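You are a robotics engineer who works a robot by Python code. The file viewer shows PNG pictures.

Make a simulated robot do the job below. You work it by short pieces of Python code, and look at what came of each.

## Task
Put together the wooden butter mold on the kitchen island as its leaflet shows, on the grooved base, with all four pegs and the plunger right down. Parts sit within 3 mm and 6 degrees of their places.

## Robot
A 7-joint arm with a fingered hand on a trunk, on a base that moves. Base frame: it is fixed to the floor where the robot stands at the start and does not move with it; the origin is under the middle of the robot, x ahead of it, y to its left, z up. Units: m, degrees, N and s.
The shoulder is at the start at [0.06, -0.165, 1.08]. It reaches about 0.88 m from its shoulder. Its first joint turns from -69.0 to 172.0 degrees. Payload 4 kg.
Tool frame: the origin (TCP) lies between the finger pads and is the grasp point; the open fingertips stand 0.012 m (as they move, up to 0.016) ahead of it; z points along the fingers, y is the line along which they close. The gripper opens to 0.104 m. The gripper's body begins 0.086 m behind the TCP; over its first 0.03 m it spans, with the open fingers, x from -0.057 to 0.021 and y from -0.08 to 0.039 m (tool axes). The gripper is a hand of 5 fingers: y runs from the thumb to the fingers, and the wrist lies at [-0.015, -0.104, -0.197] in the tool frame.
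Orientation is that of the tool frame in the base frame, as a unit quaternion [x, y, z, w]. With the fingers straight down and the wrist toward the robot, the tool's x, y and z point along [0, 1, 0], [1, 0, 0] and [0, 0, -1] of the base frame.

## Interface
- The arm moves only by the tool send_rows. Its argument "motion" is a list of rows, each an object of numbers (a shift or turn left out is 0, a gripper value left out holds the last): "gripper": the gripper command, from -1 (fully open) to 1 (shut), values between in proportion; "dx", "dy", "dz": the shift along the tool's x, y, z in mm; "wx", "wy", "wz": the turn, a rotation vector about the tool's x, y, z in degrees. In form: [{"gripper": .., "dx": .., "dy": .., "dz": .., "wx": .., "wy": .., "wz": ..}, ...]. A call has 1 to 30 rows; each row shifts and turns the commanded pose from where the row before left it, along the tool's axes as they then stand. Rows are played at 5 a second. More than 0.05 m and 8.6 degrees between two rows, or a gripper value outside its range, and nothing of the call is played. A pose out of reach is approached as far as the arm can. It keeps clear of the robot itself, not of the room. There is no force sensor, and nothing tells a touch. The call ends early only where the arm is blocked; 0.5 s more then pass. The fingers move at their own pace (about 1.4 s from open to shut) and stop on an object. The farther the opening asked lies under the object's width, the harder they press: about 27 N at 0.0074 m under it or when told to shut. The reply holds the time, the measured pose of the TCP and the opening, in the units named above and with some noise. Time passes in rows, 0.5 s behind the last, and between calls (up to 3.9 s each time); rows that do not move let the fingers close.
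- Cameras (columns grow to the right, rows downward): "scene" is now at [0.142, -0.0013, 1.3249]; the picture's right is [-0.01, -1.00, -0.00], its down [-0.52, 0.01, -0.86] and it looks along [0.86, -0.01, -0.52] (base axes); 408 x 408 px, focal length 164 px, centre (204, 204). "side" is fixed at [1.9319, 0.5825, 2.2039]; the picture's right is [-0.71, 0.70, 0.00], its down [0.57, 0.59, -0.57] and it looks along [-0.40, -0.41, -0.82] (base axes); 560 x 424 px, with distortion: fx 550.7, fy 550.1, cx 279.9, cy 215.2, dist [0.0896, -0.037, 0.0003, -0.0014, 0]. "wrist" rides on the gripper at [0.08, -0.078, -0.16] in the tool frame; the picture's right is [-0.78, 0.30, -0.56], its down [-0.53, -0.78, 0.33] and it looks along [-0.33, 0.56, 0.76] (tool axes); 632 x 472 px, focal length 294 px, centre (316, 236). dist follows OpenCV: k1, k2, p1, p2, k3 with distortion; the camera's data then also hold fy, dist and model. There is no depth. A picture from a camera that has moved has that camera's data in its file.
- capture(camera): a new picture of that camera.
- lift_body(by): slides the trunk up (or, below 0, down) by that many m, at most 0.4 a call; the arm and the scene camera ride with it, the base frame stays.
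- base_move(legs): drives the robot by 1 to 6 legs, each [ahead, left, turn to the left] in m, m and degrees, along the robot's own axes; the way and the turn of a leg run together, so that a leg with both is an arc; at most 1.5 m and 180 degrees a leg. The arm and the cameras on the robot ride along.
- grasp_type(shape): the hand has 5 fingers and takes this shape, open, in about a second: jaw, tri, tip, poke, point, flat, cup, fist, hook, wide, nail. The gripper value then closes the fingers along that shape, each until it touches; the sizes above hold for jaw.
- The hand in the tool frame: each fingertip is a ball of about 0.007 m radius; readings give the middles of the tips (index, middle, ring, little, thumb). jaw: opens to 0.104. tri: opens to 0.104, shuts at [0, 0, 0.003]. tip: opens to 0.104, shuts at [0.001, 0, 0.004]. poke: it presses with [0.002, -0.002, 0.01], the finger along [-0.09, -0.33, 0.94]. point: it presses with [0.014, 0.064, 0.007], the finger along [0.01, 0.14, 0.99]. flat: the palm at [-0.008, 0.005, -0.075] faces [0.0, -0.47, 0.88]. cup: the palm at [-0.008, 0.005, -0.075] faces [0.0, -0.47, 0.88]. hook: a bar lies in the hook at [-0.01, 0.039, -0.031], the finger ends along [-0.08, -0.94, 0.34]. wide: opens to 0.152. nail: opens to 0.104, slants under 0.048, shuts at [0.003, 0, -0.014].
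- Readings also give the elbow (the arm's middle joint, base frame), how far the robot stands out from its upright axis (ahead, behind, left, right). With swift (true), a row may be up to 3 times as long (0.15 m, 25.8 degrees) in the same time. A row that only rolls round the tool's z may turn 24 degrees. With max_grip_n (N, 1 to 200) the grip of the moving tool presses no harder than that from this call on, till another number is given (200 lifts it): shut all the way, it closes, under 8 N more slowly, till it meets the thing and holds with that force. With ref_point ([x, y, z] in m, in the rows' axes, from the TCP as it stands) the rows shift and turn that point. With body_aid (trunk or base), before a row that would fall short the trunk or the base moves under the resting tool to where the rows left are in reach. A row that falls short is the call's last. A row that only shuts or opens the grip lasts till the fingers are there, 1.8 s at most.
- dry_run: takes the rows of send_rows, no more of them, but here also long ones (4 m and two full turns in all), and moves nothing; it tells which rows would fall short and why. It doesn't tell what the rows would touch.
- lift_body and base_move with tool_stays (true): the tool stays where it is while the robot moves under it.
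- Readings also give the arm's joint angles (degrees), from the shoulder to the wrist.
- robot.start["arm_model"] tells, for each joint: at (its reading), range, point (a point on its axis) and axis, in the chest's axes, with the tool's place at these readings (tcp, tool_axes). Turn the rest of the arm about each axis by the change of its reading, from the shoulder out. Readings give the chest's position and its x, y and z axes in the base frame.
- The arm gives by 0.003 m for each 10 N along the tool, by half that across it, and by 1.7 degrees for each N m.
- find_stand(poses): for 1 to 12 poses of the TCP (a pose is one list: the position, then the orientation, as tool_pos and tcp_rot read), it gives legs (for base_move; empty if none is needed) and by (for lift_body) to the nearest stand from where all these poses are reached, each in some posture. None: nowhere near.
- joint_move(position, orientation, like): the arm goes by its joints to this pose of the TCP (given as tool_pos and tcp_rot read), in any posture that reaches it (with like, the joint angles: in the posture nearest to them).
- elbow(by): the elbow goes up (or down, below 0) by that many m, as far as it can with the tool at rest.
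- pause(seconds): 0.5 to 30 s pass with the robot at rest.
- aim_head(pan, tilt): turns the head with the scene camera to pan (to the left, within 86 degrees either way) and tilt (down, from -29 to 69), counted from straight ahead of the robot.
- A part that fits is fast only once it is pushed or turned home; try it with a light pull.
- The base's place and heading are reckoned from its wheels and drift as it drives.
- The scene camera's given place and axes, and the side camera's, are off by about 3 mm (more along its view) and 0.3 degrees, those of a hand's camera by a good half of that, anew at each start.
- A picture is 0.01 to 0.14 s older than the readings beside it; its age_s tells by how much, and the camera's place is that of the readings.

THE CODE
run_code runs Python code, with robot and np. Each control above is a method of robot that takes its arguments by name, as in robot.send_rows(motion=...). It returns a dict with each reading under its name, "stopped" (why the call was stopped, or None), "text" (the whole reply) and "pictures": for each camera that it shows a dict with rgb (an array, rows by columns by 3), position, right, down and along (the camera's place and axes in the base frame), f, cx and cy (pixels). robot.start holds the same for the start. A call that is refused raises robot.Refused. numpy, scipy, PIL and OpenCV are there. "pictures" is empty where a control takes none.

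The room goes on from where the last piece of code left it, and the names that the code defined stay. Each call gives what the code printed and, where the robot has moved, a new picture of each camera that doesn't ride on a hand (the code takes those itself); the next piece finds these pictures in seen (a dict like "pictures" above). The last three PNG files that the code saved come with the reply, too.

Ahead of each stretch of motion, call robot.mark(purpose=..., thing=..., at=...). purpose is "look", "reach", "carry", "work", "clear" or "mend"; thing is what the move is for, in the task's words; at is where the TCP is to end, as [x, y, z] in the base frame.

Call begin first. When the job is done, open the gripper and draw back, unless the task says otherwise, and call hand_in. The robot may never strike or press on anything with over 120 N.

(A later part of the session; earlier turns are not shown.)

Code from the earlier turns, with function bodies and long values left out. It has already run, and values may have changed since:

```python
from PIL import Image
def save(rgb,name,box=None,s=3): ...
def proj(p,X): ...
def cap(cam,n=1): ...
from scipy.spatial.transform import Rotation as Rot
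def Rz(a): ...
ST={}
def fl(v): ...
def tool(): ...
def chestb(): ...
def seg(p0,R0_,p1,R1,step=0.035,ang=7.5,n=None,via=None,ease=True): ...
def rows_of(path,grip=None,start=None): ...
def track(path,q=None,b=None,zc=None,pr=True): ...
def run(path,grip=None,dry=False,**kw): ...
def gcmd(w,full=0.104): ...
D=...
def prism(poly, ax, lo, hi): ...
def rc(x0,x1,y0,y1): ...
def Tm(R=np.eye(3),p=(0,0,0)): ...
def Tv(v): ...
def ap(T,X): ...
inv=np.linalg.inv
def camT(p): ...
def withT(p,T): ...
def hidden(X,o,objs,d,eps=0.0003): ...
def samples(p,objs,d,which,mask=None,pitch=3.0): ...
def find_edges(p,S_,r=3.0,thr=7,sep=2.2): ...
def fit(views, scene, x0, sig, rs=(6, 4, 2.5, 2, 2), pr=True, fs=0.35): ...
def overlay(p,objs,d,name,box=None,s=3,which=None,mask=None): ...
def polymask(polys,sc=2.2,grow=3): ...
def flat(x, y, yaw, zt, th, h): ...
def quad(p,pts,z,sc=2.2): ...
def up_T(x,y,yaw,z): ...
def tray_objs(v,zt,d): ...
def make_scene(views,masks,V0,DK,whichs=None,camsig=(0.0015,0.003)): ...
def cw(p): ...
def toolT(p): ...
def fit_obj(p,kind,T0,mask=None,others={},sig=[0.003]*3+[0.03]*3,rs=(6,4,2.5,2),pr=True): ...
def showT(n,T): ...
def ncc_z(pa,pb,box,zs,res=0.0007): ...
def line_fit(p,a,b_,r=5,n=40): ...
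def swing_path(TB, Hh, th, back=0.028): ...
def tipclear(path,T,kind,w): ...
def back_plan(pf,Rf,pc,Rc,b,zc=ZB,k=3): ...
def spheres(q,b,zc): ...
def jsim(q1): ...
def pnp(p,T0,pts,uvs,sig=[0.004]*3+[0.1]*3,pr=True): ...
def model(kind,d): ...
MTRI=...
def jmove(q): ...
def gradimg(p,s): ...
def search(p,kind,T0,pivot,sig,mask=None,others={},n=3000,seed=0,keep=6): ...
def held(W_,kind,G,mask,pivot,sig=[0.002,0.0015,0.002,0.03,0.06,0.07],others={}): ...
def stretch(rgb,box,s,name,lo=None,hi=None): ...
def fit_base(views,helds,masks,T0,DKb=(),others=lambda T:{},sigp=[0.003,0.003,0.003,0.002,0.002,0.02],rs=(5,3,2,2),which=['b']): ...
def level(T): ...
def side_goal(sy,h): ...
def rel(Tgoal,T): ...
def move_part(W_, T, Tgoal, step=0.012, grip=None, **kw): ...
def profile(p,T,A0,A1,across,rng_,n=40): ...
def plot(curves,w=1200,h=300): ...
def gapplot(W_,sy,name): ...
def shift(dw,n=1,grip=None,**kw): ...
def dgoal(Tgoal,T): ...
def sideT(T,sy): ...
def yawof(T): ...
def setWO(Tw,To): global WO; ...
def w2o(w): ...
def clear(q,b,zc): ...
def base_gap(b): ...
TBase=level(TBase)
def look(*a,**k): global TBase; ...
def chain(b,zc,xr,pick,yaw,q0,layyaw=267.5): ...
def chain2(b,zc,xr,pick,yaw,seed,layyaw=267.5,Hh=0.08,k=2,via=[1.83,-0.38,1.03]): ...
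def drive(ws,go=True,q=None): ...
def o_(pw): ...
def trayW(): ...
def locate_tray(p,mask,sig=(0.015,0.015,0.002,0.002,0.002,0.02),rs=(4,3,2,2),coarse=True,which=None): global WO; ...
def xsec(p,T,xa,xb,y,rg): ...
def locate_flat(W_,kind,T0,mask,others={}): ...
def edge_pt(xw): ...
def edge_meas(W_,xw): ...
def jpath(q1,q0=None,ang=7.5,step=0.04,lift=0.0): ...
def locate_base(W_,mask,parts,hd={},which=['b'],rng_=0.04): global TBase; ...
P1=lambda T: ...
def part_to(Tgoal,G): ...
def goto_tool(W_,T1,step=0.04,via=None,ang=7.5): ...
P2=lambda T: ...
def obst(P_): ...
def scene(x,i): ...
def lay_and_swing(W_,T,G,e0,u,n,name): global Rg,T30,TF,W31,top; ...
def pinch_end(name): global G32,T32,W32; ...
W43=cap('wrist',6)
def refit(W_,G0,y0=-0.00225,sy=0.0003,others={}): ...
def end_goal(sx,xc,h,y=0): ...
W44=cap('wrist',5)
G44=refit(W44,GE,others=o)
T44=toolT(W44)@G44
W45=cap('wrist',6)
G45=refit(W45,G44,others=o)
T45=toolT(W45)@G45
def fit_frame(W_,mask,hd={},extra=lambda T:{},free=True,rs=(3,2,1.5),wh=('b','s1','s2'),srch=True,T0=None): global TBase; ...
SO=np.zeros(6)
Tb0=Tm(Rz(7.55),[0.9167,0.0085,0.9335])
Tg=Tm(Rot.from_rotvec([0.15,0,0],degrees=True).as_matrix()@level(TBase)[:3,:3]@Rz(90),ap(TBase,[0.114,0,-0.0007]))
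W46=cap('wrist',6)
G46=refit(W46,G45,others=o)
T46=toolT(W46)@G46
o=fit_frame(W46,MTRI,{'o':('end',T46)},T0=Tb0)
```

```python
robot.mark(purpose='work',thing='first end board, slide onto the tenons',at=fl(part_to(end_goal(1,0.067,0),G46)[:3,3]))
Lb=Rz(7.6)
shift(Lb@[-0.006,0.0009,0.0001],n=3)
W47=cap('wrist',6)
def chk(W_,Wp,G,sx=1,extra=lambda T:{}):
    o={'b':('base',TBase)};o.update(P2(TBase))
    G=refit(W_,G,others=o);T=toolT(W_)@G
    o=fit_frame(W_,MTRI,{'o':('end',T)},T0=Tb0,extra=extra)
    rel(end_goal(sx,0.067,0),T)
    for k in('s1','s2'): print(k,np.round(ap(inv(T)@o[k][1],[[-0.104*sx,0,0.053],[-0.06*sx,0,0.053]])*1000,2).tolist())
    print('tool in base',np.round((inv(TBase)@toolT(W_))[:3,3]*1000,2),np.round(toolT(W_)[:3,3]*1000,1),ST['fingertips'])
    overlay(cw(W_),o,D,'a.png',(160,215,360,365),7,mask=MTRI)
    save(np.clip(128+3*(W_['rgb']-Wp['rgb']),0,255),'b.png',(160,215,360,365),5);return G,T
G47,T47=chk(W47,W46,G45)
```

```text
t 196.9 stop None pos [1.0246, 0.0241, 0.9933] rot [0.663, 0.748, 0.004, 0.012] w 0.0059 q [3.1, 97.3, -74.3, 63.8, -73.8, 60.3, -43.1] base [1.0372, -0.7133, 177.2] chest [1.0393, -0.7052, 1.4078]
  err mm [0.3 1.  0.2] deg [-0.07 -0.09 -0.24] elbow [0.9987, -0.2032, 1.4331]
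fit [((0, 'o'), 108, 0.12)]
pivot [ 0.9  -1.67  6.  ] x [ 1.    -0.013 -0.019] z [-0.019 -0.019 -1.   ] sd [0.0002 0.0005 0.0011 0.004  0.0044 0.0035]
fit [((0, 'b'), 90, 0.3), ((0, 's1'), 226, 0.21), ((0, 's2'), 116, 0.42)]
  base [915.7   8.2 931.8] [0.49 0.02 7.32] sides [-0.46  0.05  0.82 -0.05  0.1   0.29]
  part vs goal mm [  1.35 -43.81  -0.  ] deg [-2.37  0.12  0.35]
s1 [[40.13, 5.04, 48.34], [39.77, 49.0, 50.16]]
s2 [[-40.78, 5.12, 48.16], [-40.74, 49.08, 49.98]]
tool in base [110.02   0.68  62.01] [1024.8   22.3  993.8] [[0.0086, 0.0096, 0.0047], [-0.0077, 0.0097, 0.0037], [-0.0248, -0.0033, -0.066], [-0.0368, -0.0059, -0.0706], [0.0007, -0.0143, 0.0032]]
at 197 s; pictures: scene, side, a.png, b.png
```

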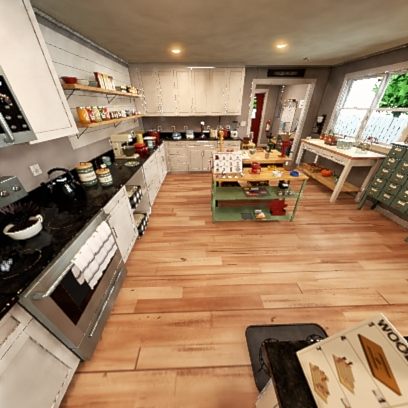

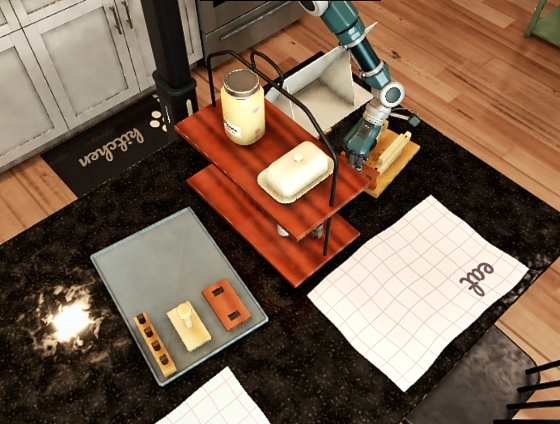

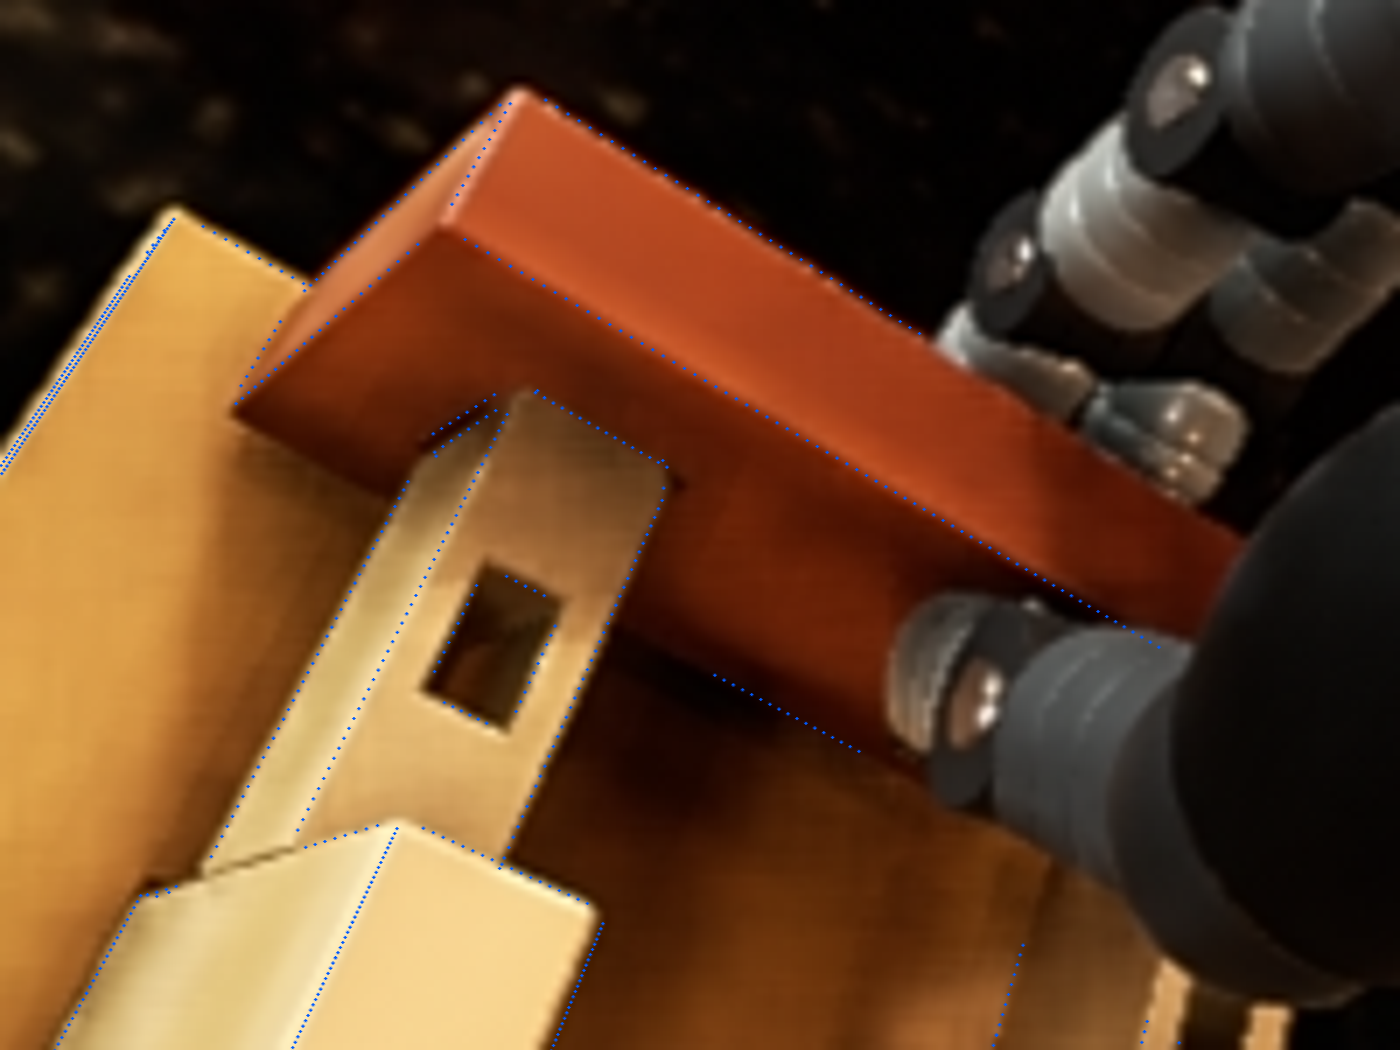

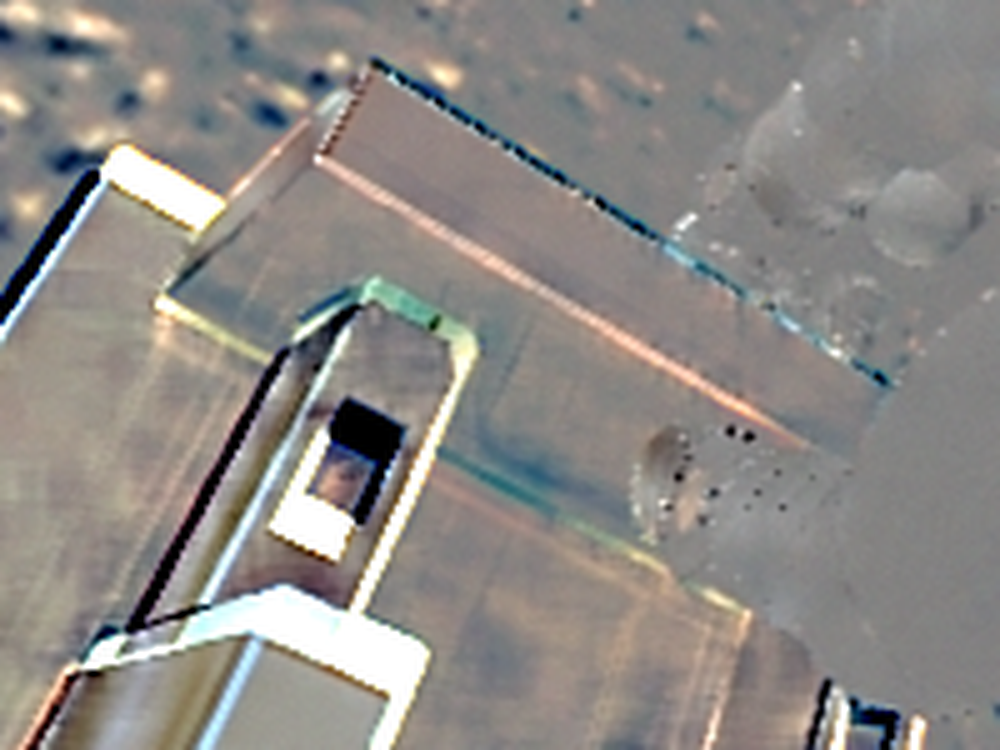

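```python
Wz=cap('wrist',16)
box=(205,258,270,305)
ims=[]
for W_ in (W45,W46,Wz):
    a=W_['rgb'][box[1]:box[3],box[0]:box[2]];a=np.clip(a/np.array([190,140,80]),0,1)**0.55*255
    ims.append(np.array(Image.fromarray(a.astype(np.uint8)).resize((65*11,47*11),Image.BICUBIC)))
a=W43['rgb'][box[1]:box[3],box[0]:box[2]];a=np.clip((a-[70,10,0])/np.array([80,50,40]),0,1)*255
ims.append(np.array(Image.fromarray(a.astype(np.uint8)).resize((65*11,47*11),Image.BICUBIC)))
Image.fromarray(np.vstack([np.hstack(ims[:2]),np.hstack(ims[2:])])).save('a.png')
print(np.round(toolT(Wz)[:3,3]*1000,2))
stretch(Wz['rgb'],(0,180,400,472),3,'b.png')
```

```text
[1024.84   22.32  993.85]
at 197 s; pictures: a.png, b.png
```

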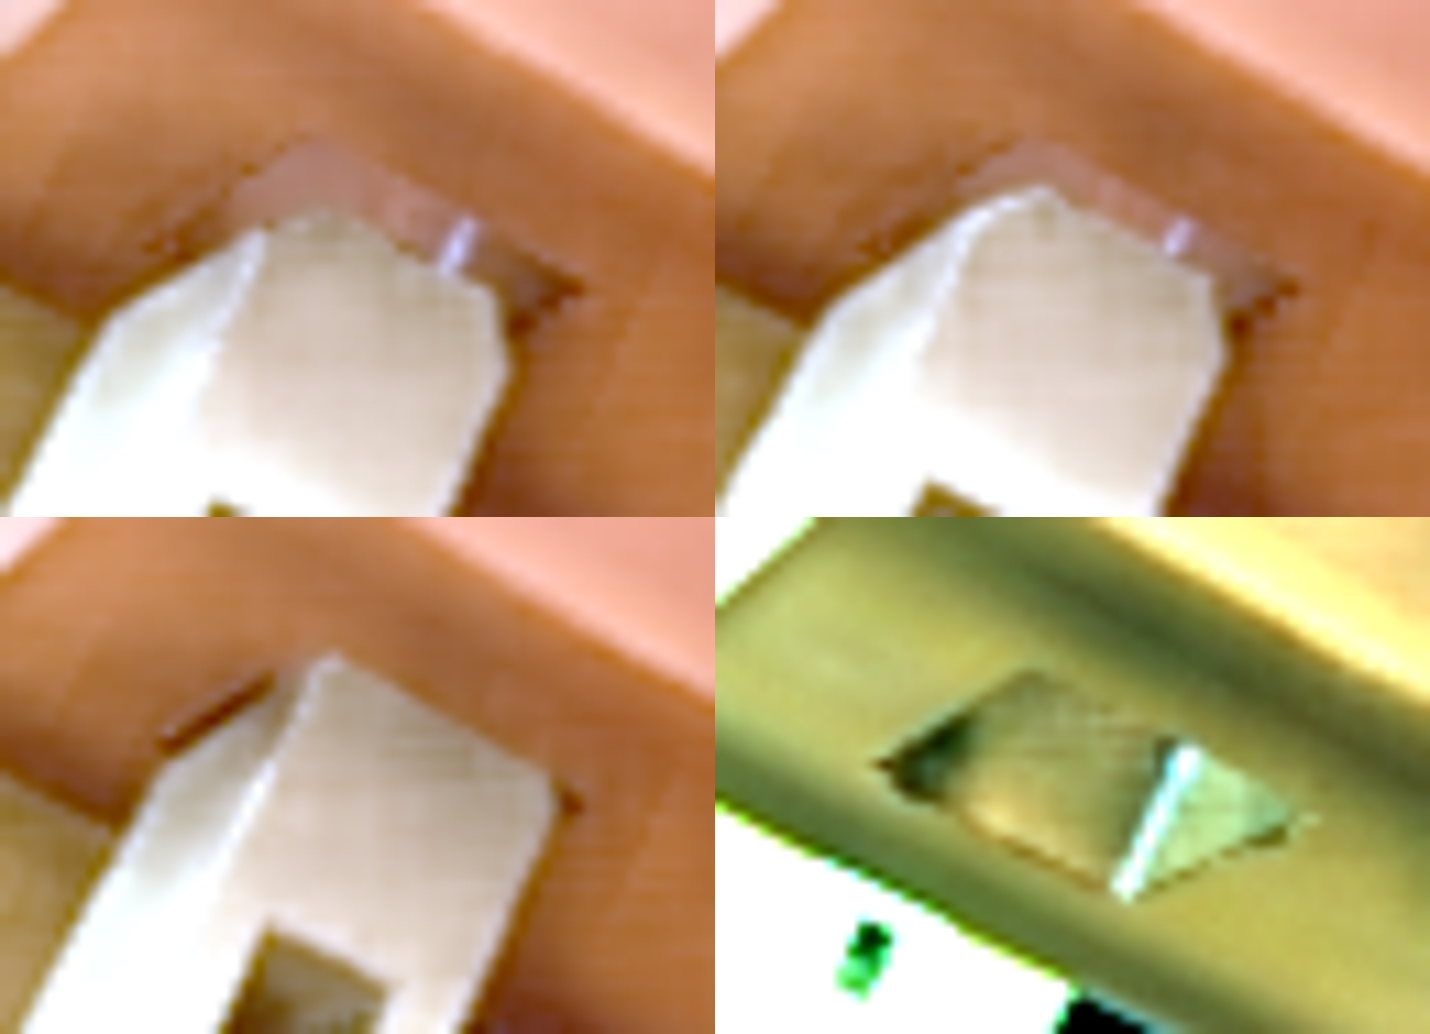

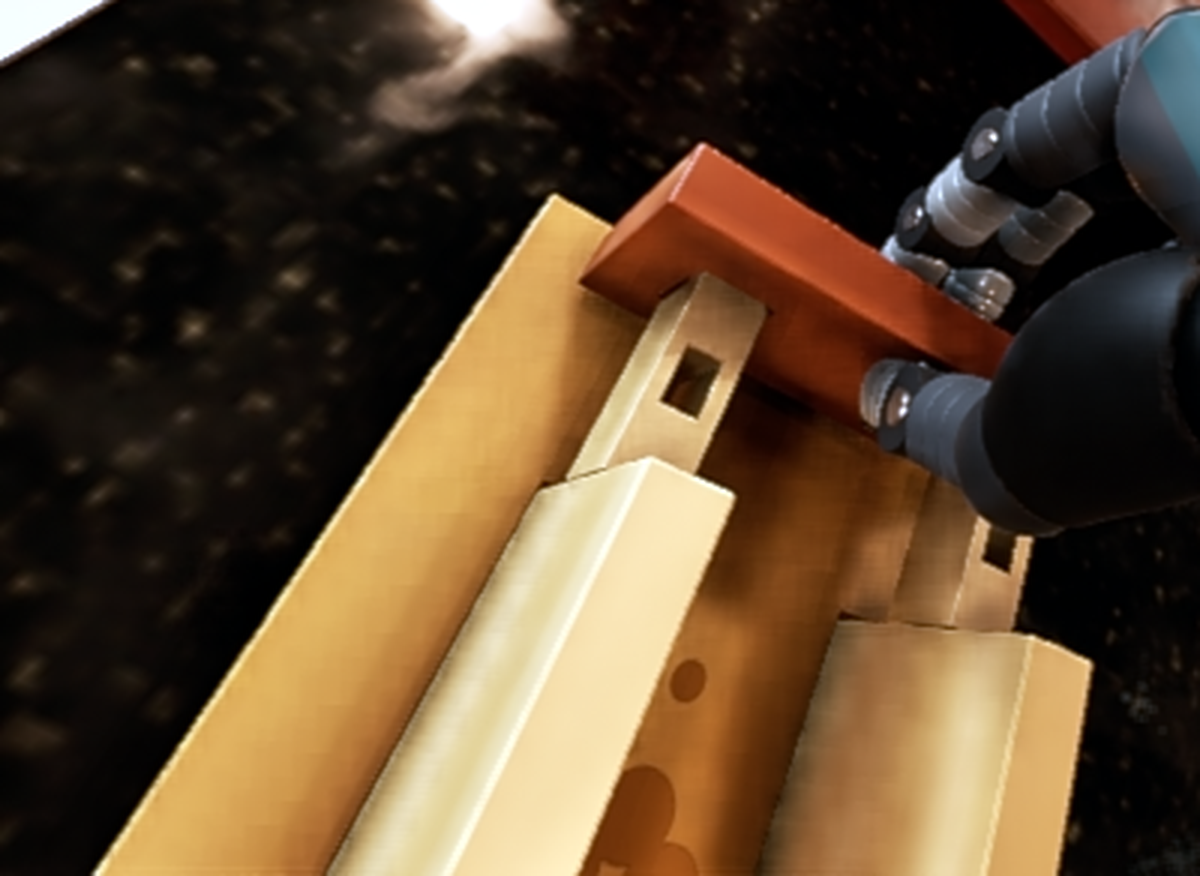

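```python
def rot_about(axis,deg,pt,dw,n,grip=None,**kw):
    p,R=tool();path=[]
    for t in np.arange(1,n+1)/n:
        Q=Rot.from_rotvec(np.array(axis)*deg*min(1,t*1.5),degrees=True).as_matrix();path.append((pt+Q@(p-pt)+np.array(dw)*t,Q@R))
    return run(path,grip=grip,**kw)
p,R=tool()
print('board up axis in base frame',np.round(Lb.T@T47[:3,2],4))
rot_about(Lb[:,1],2.2,p+[0,0,-0.027],Lb@[-0.009,0,0.0001],4)
W48=cap('wrist',6)
G48,T48=chk(W48,W47,G47);print('board up axis',np.round(Lb.T@T48[:3,2],4))
```

```text
board up axis in base frame [-0.0415 -0.0063  0.9991]
t 198.0 stop None pos [1.0173, 0.022, 0.9944] rot [0.662, 0.749, -0.011, -0.002] w 0.0059 q [3.5, 98.1, -74.7, 64.4, -71.6, 58.6, -44.3] base [1.0372, -0.7133, 177.3] chest [1.0391, -0.7053, 1.4078]
  err mm [ 0.6 -1.   1. ] deg [0.07 0.16 0.15] elbow [0.9962, -0.2036, 1.4382]
fit [((0, 'o'), 112, 0.11)]
pivot [ 0.91 -1.57  6.21] x [ 1.    -0.008 -0.017] z [-0.017 -0.007 -1.   ] sd [0.0002 0.0005 0.0011 0.0039 0.0045 0.0034]
fit [((0, 'b'), 72, 0.05), ((0, 's1'), 273, 0.2), ((0, 's2'), 102, 0.16)]
  base [919.    7.1 925. ] [ 0.99 -1.29  7.85] sides [-0.16  0.05  0.12 -0.35 -5.69  0.59]
  part vs goal mm [  1.67 -29.84   5.42] deg [ 2.08  0.73 -0.43]
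s1 [[38.1, -5.16, 43.28], [37.69, 38.81, 41.68]]
s2 [[-46.77, -5.62, 42.21], [-47.54, 38.35, 40.61]]
tool in base [100.7    1.62  67.54] [1017.1   21.1  994.9] [[0.0086, 0.0096, 0.0047], [-0.0077, 0.0097, 0.0037], [-0.0248, -0.0033, -0.066], [-0.0368, -0.0059, -0.0706], [0.0007, -0.0143, 0.0032]]
board up axis [ 0.0129 -0.003   0.9999]
at 198 s; pictures: scene, side, a.png, b.png
```

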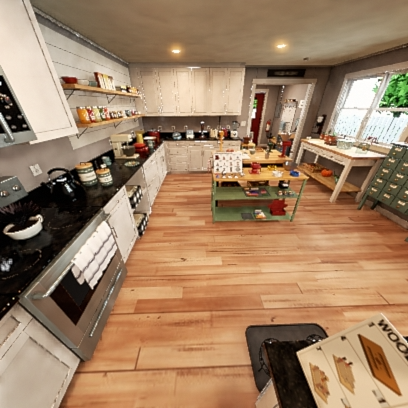

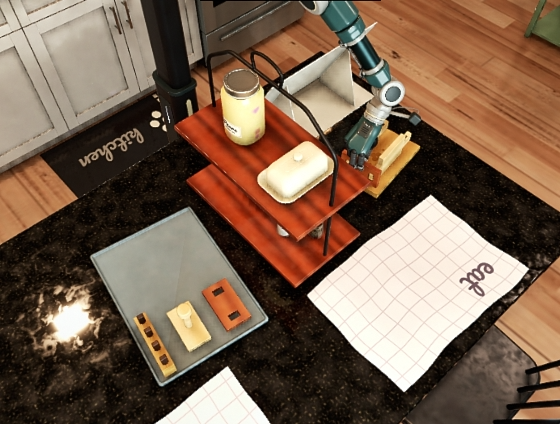

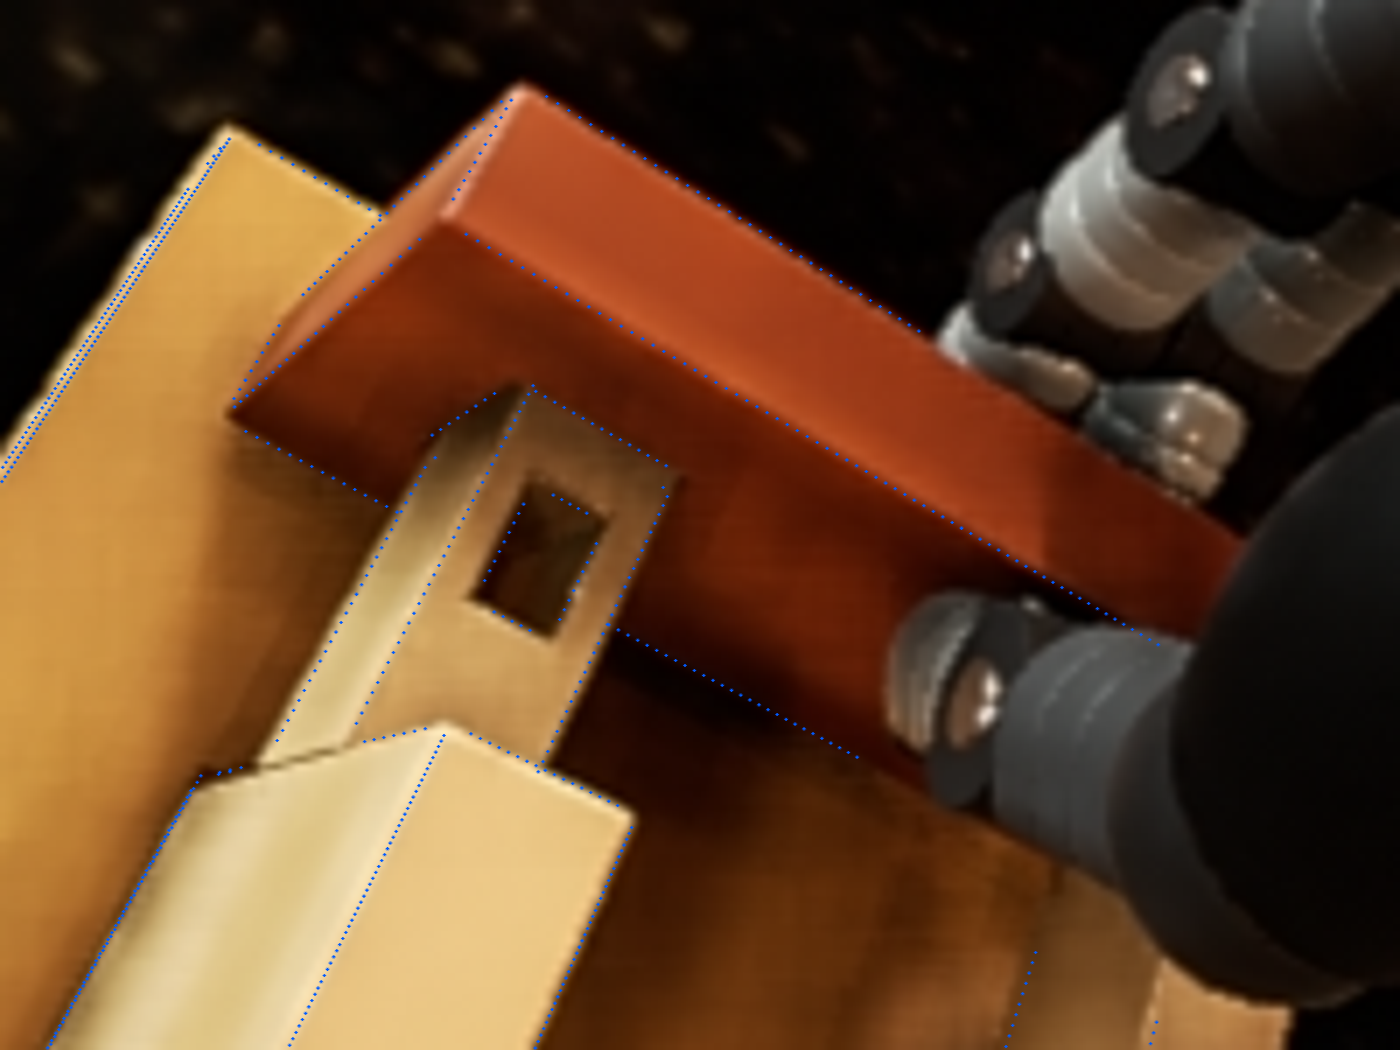

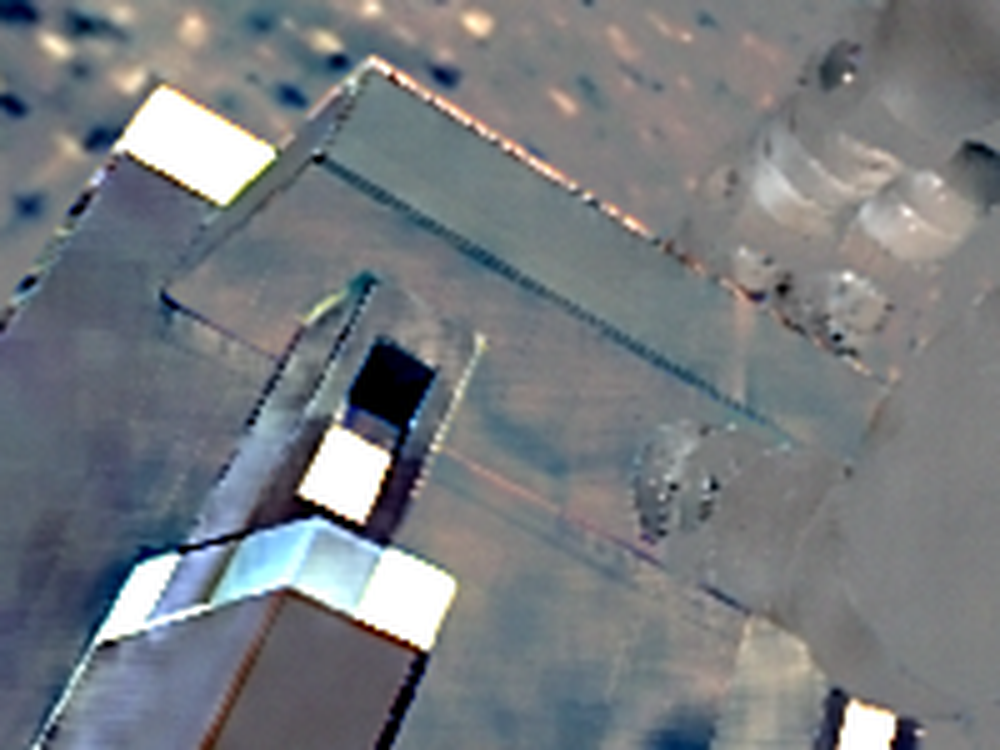

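```python
shift(Lb@[-0.017,0.0,-0.0006],n=5)
W49=cap('wrist',6)
G49=refit(W49,G48);T49=toolT(W49)@G49;print('board up axis',np.round(Lb.T@T49[:3,2],4),'in base',np.round((inv(Tb0)@T49)[:3,3]*1000,1),np.round(toolT(W49)[:3,3]*1000,1))
o={'b':('base',Tb0)};o.update(P2(Tb0));o['o']=('end',T49)
overlay(cw(W49),o,D,'a.png',(0,180,400,472),3.5,mask=MTRI)
save(np.clip(128+3*(W49['rgb']-W48['rgb']),0,255),'b.png',(160,215,360,365),5)
```

```text
t 199.4 stop None pos [0.9999, 0.0195, 0.9929] rot [0.663, 0.749, -0.011, -0.002] w 0.0059 q [4.3, 97.2, -72.0, 64.1, -74.3, 61.3, -42.6] base [1.0372, -0.7133, 177.2] chest [1.0389, -0.7052, 1.4078]
  err mm [-0.5 -0.3 -0.9] deg [-0.   -0.   -0.09] elbow [0.9969, -0.2037, 1.4318]
fit [((0, 'o'), 117, 0.13)]
pivot [ 0.67 -1.26  7.  ] x [ 1.    -0.006 -0.022] z [-0.022 -0.006 -1.   ] sd [0.0002 0.0005 0.0012 0.004  0.0051 0.0037]
board up axis [ 0.0131 -0.0071  0.9999] in base [82.5  0.2 -3.8] [1000.7   18.8  992.7]
at 199 s; pictures: scene, side, a.png, b.png
```

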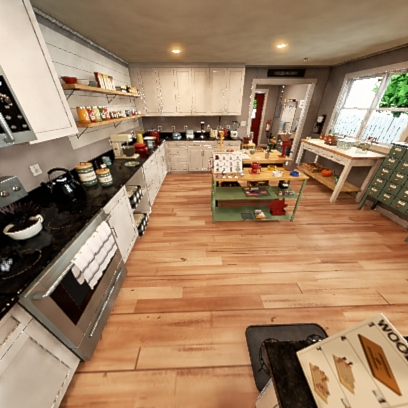

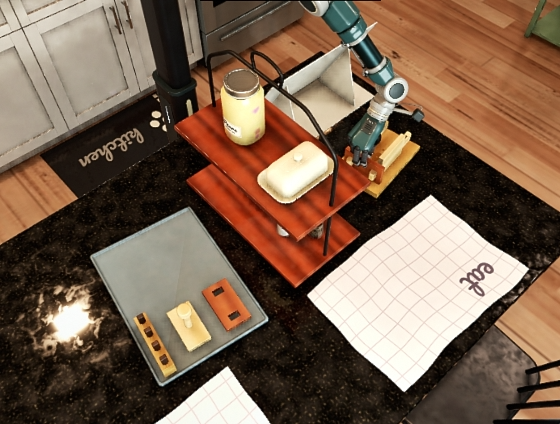

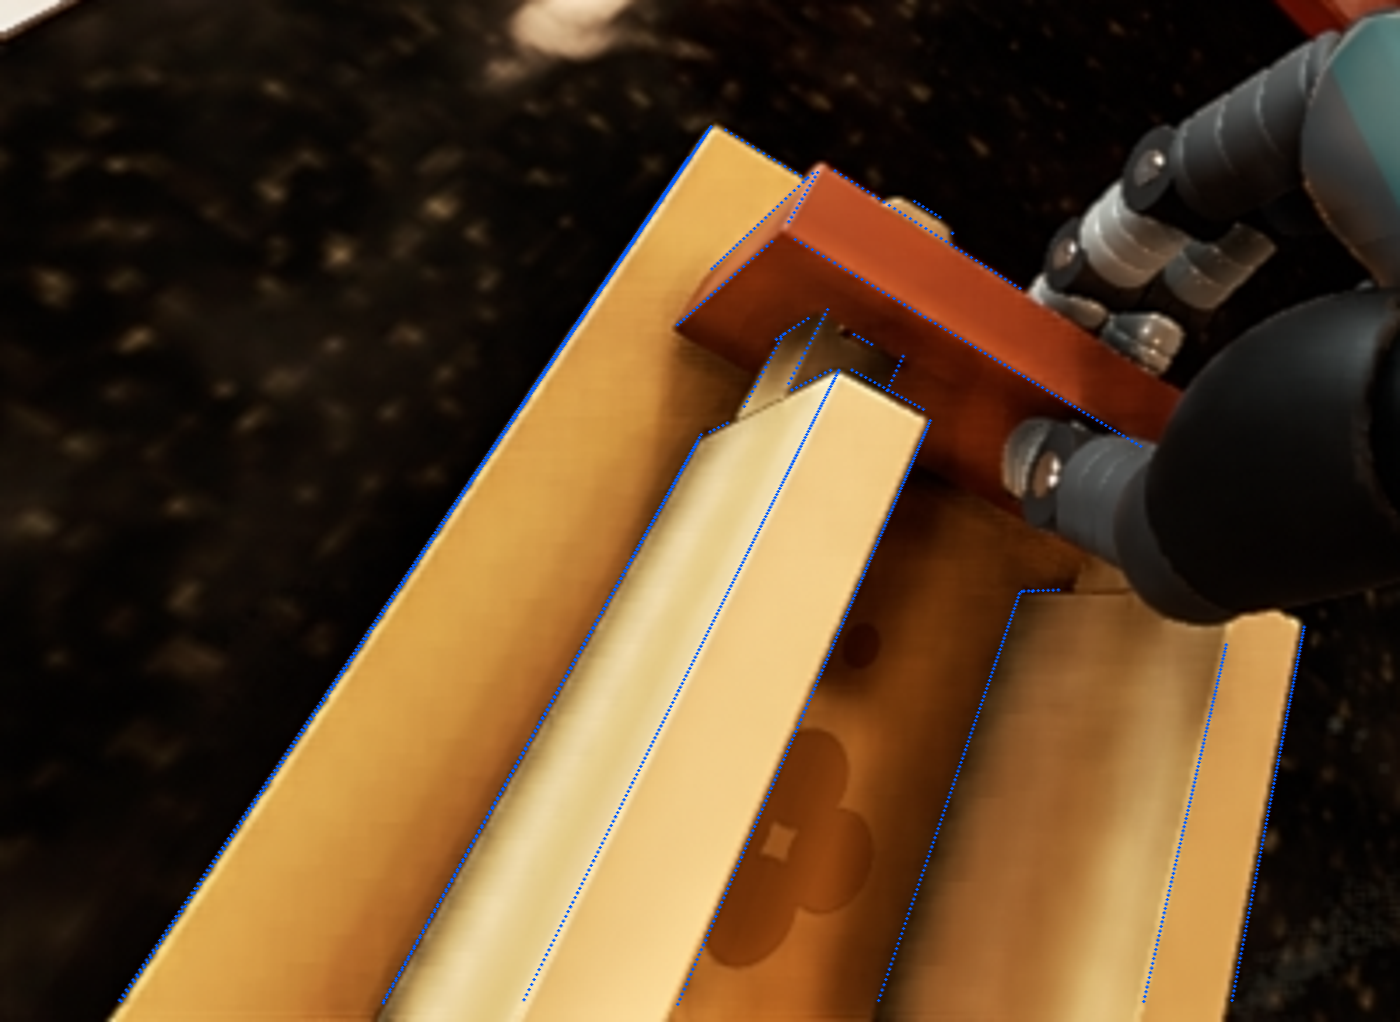

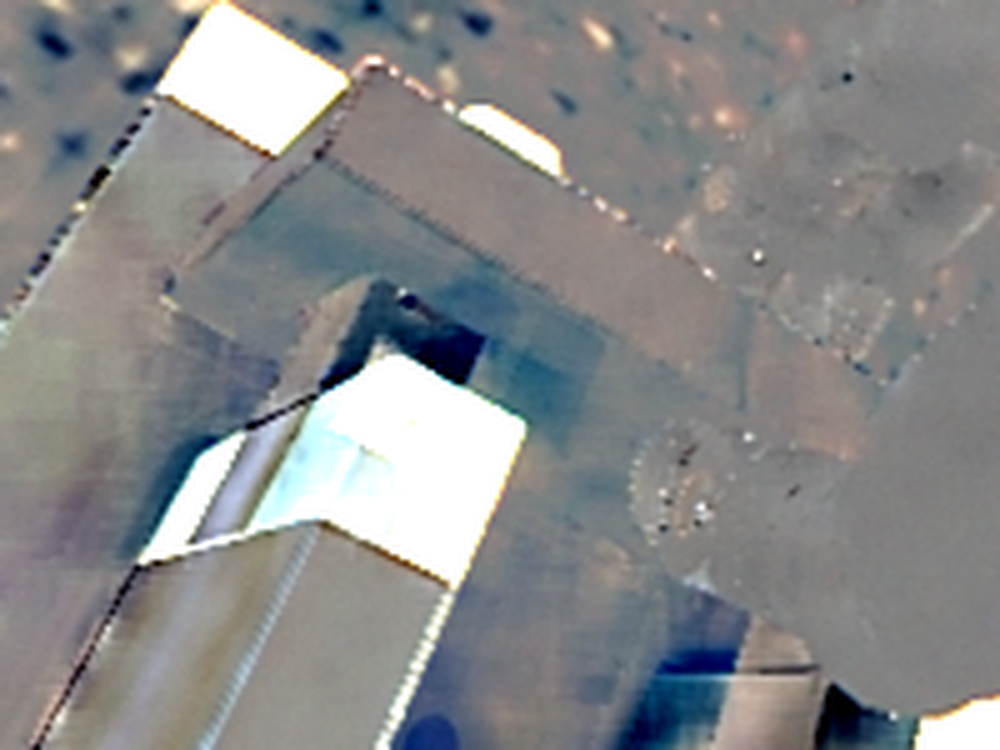

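```python
shift(Lb@[-0.0160,0.0,0.0],n=5)
W50=cap('wrist',8)
G50=refit(W50,G48);T50=toolT(W50)@G50;print('board up axis',np.round(Lb.T@T50[:3,2],4),'in base',np.round((inv(Tb0)@T50)[:3,3]*1000,1),np.round(toolT(W50)[:3,3]*1000,1),ST['fingertips'])
o={'b':('base',Tb0)};o.update(P2(Tb0));o['o']=('end',T50)
overlay(cw(W50),o,D,'a.png',(0,180,400,472),3.5,mask=MTRI)
save(W50['rgb'],'c.png',(160,195,360,345),7)
save(np.clip(128+3*(W50['rgb']-W49['rgb']),0,255),'b.png',(160,215,360,365),5)
```

```text
t 200.6 stop None pos [0.9843, 0.0176, 0.9935] rot [0.663, 0.749, -0.01, -0.001] w 0.0059 q [5.3, 96.4, -69.6, 64.0, -76.8, 64.0, -41.1] base [1.0372, -0.7133, 177.2] chest [1.0391, -0.7052, 1.4078]
  err mm [0.3 0.2 0.6] deg [ 0.01 -0.16  0.  ] elbow [0.9971, -0.2066, 1.4279]
fit [((0, 'o'), 108, 0.14)]
pivot [ 0.36  0.44 10.75] x [ 1.    -0.016 -0.023] z [-0.024 -0.01  -1.   ] sd [0.0002 0.0006 0.0014 0.0045 0.0052 0.0037]
board up axis [ 0.007  -0.0096  0.9999] in base [69.3  0.9 -7.1] [985.5  17.7 993.2] [[0.0086, 0.0096, 0.0047], [-0.0077, 0.0097, 0.0037], [-0.0248, -0.0033, -0.066], [-0.0368, -0.0059, -0.0706], [0.0007, -0.0143, 0.0032]]
at 201 s; pictures: scene, side, a.png, c.png, b.png
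```

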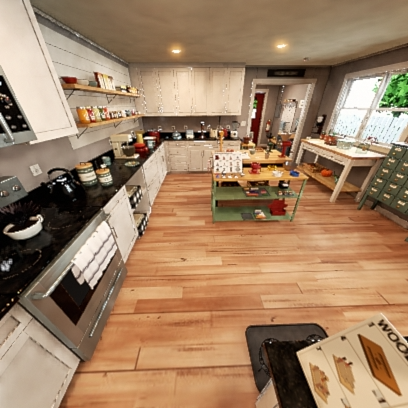

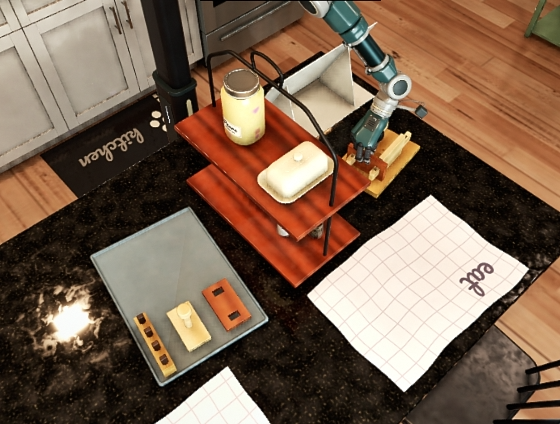

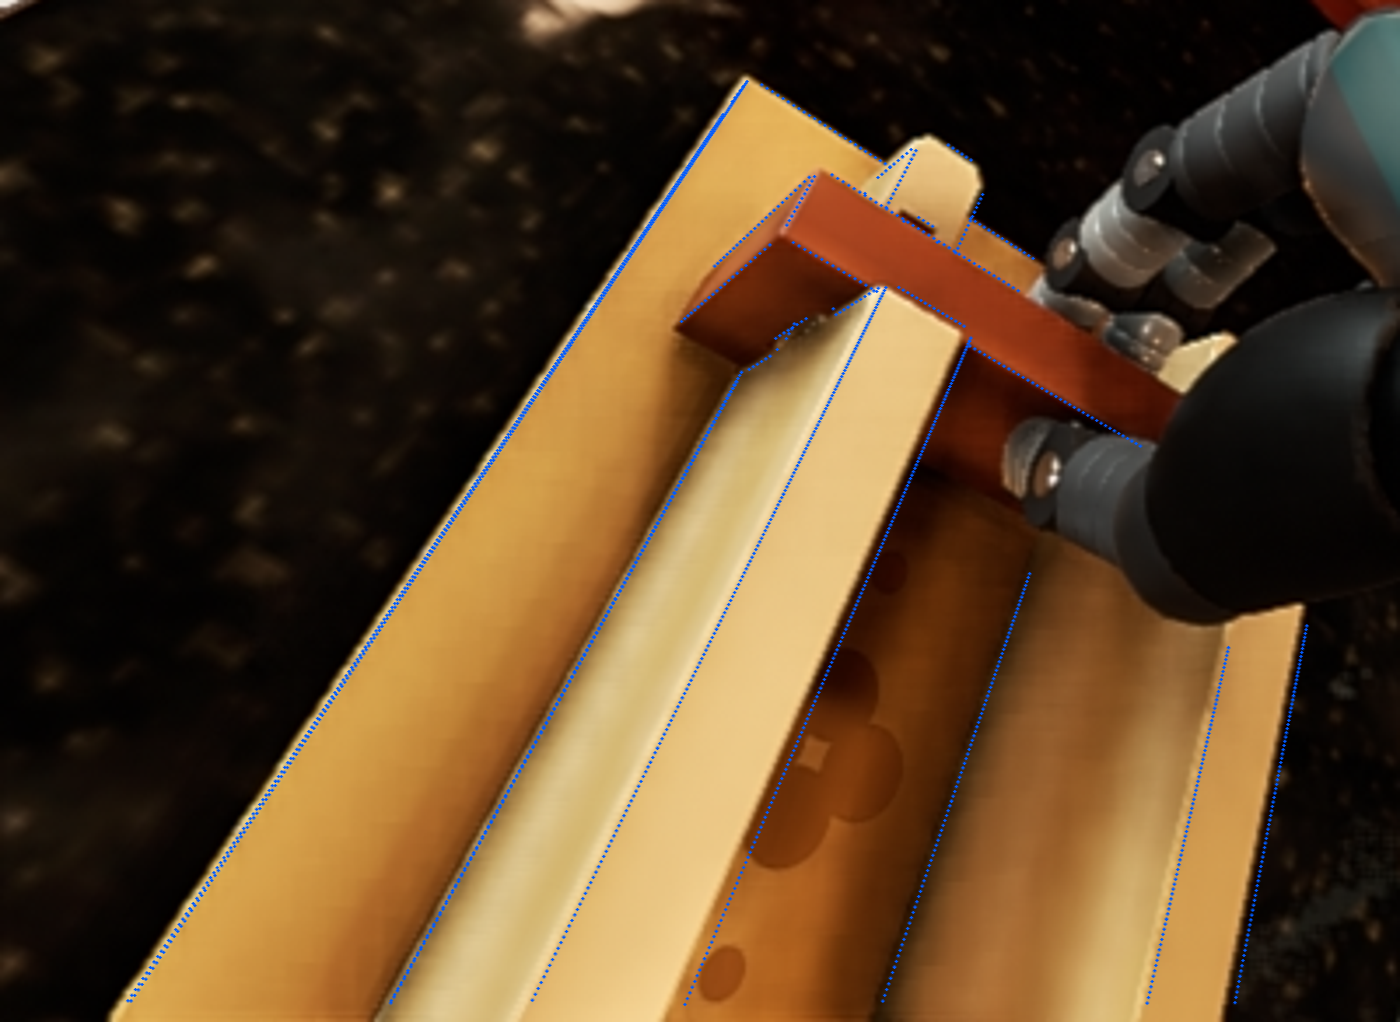

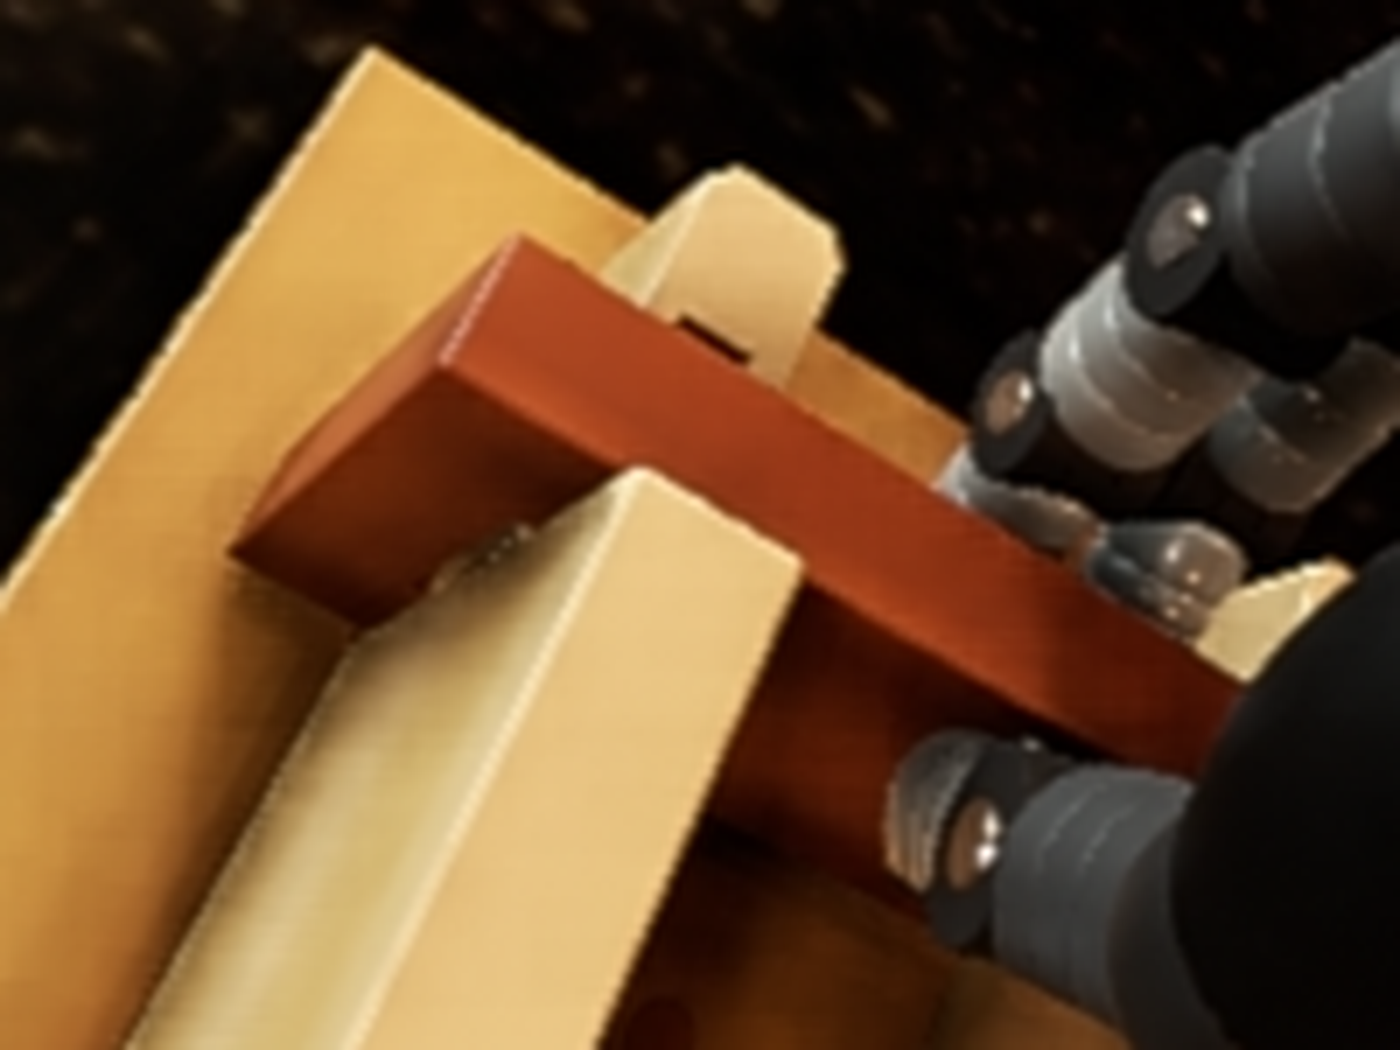

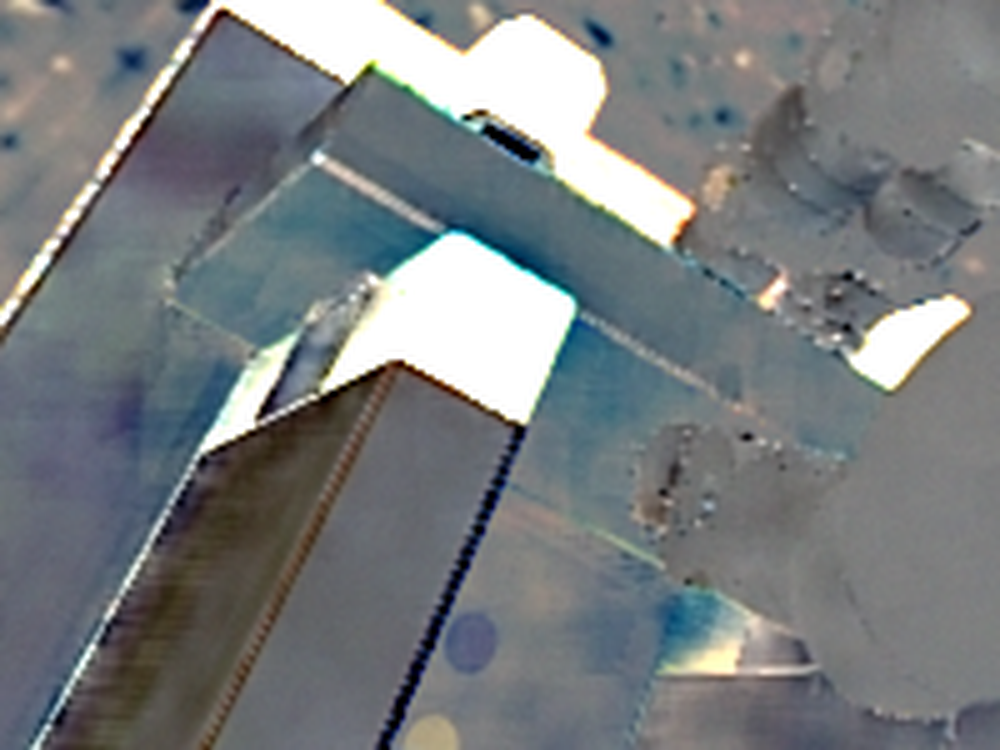

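```python
shift(Lb@[-0.0016,0.0,0.0],n=2)
W51=cap('wrist',8)
print(np.round(toolT(W51)[:3,3]*1000,1),ST['fingertips'])
save(W51['rgb'],'a.png',(160,195,360,345),7)
save(np.clip(128+3*(W51['rgb']-W50['rgb']),0,255),'b.png',(100,185,380,425),4)
```

```text
t 201.5 stop None pos [0.9838, 0.0178, 0.9946] rot [0.663, 0.749, -0.01, -0.001] w 0.0059 q [5.4, 96.3, -69.4, 63.8, -77.0, 64.3, -41.2] base [1.0372, -0.7133, 177.2] chest [1.04, -0.7056, 1.4075]
  err mm [1.1 0.4 1.1] deg [0. 0. 0.] elbow [0.9971, -0.2066, 1.4279]
[984.6  17.9 995.1] [[0.0086, 0.0096, 0.0047], [-0.0077, 0.0097, 0.0037], [-0.0248, -0.0033, -0.066], [-0.0368, -0.0059, -0.0706], [0.0007, -0.0127, 0.0027]]
at 201 s; pictures: scene, side, a.png, b.png
```

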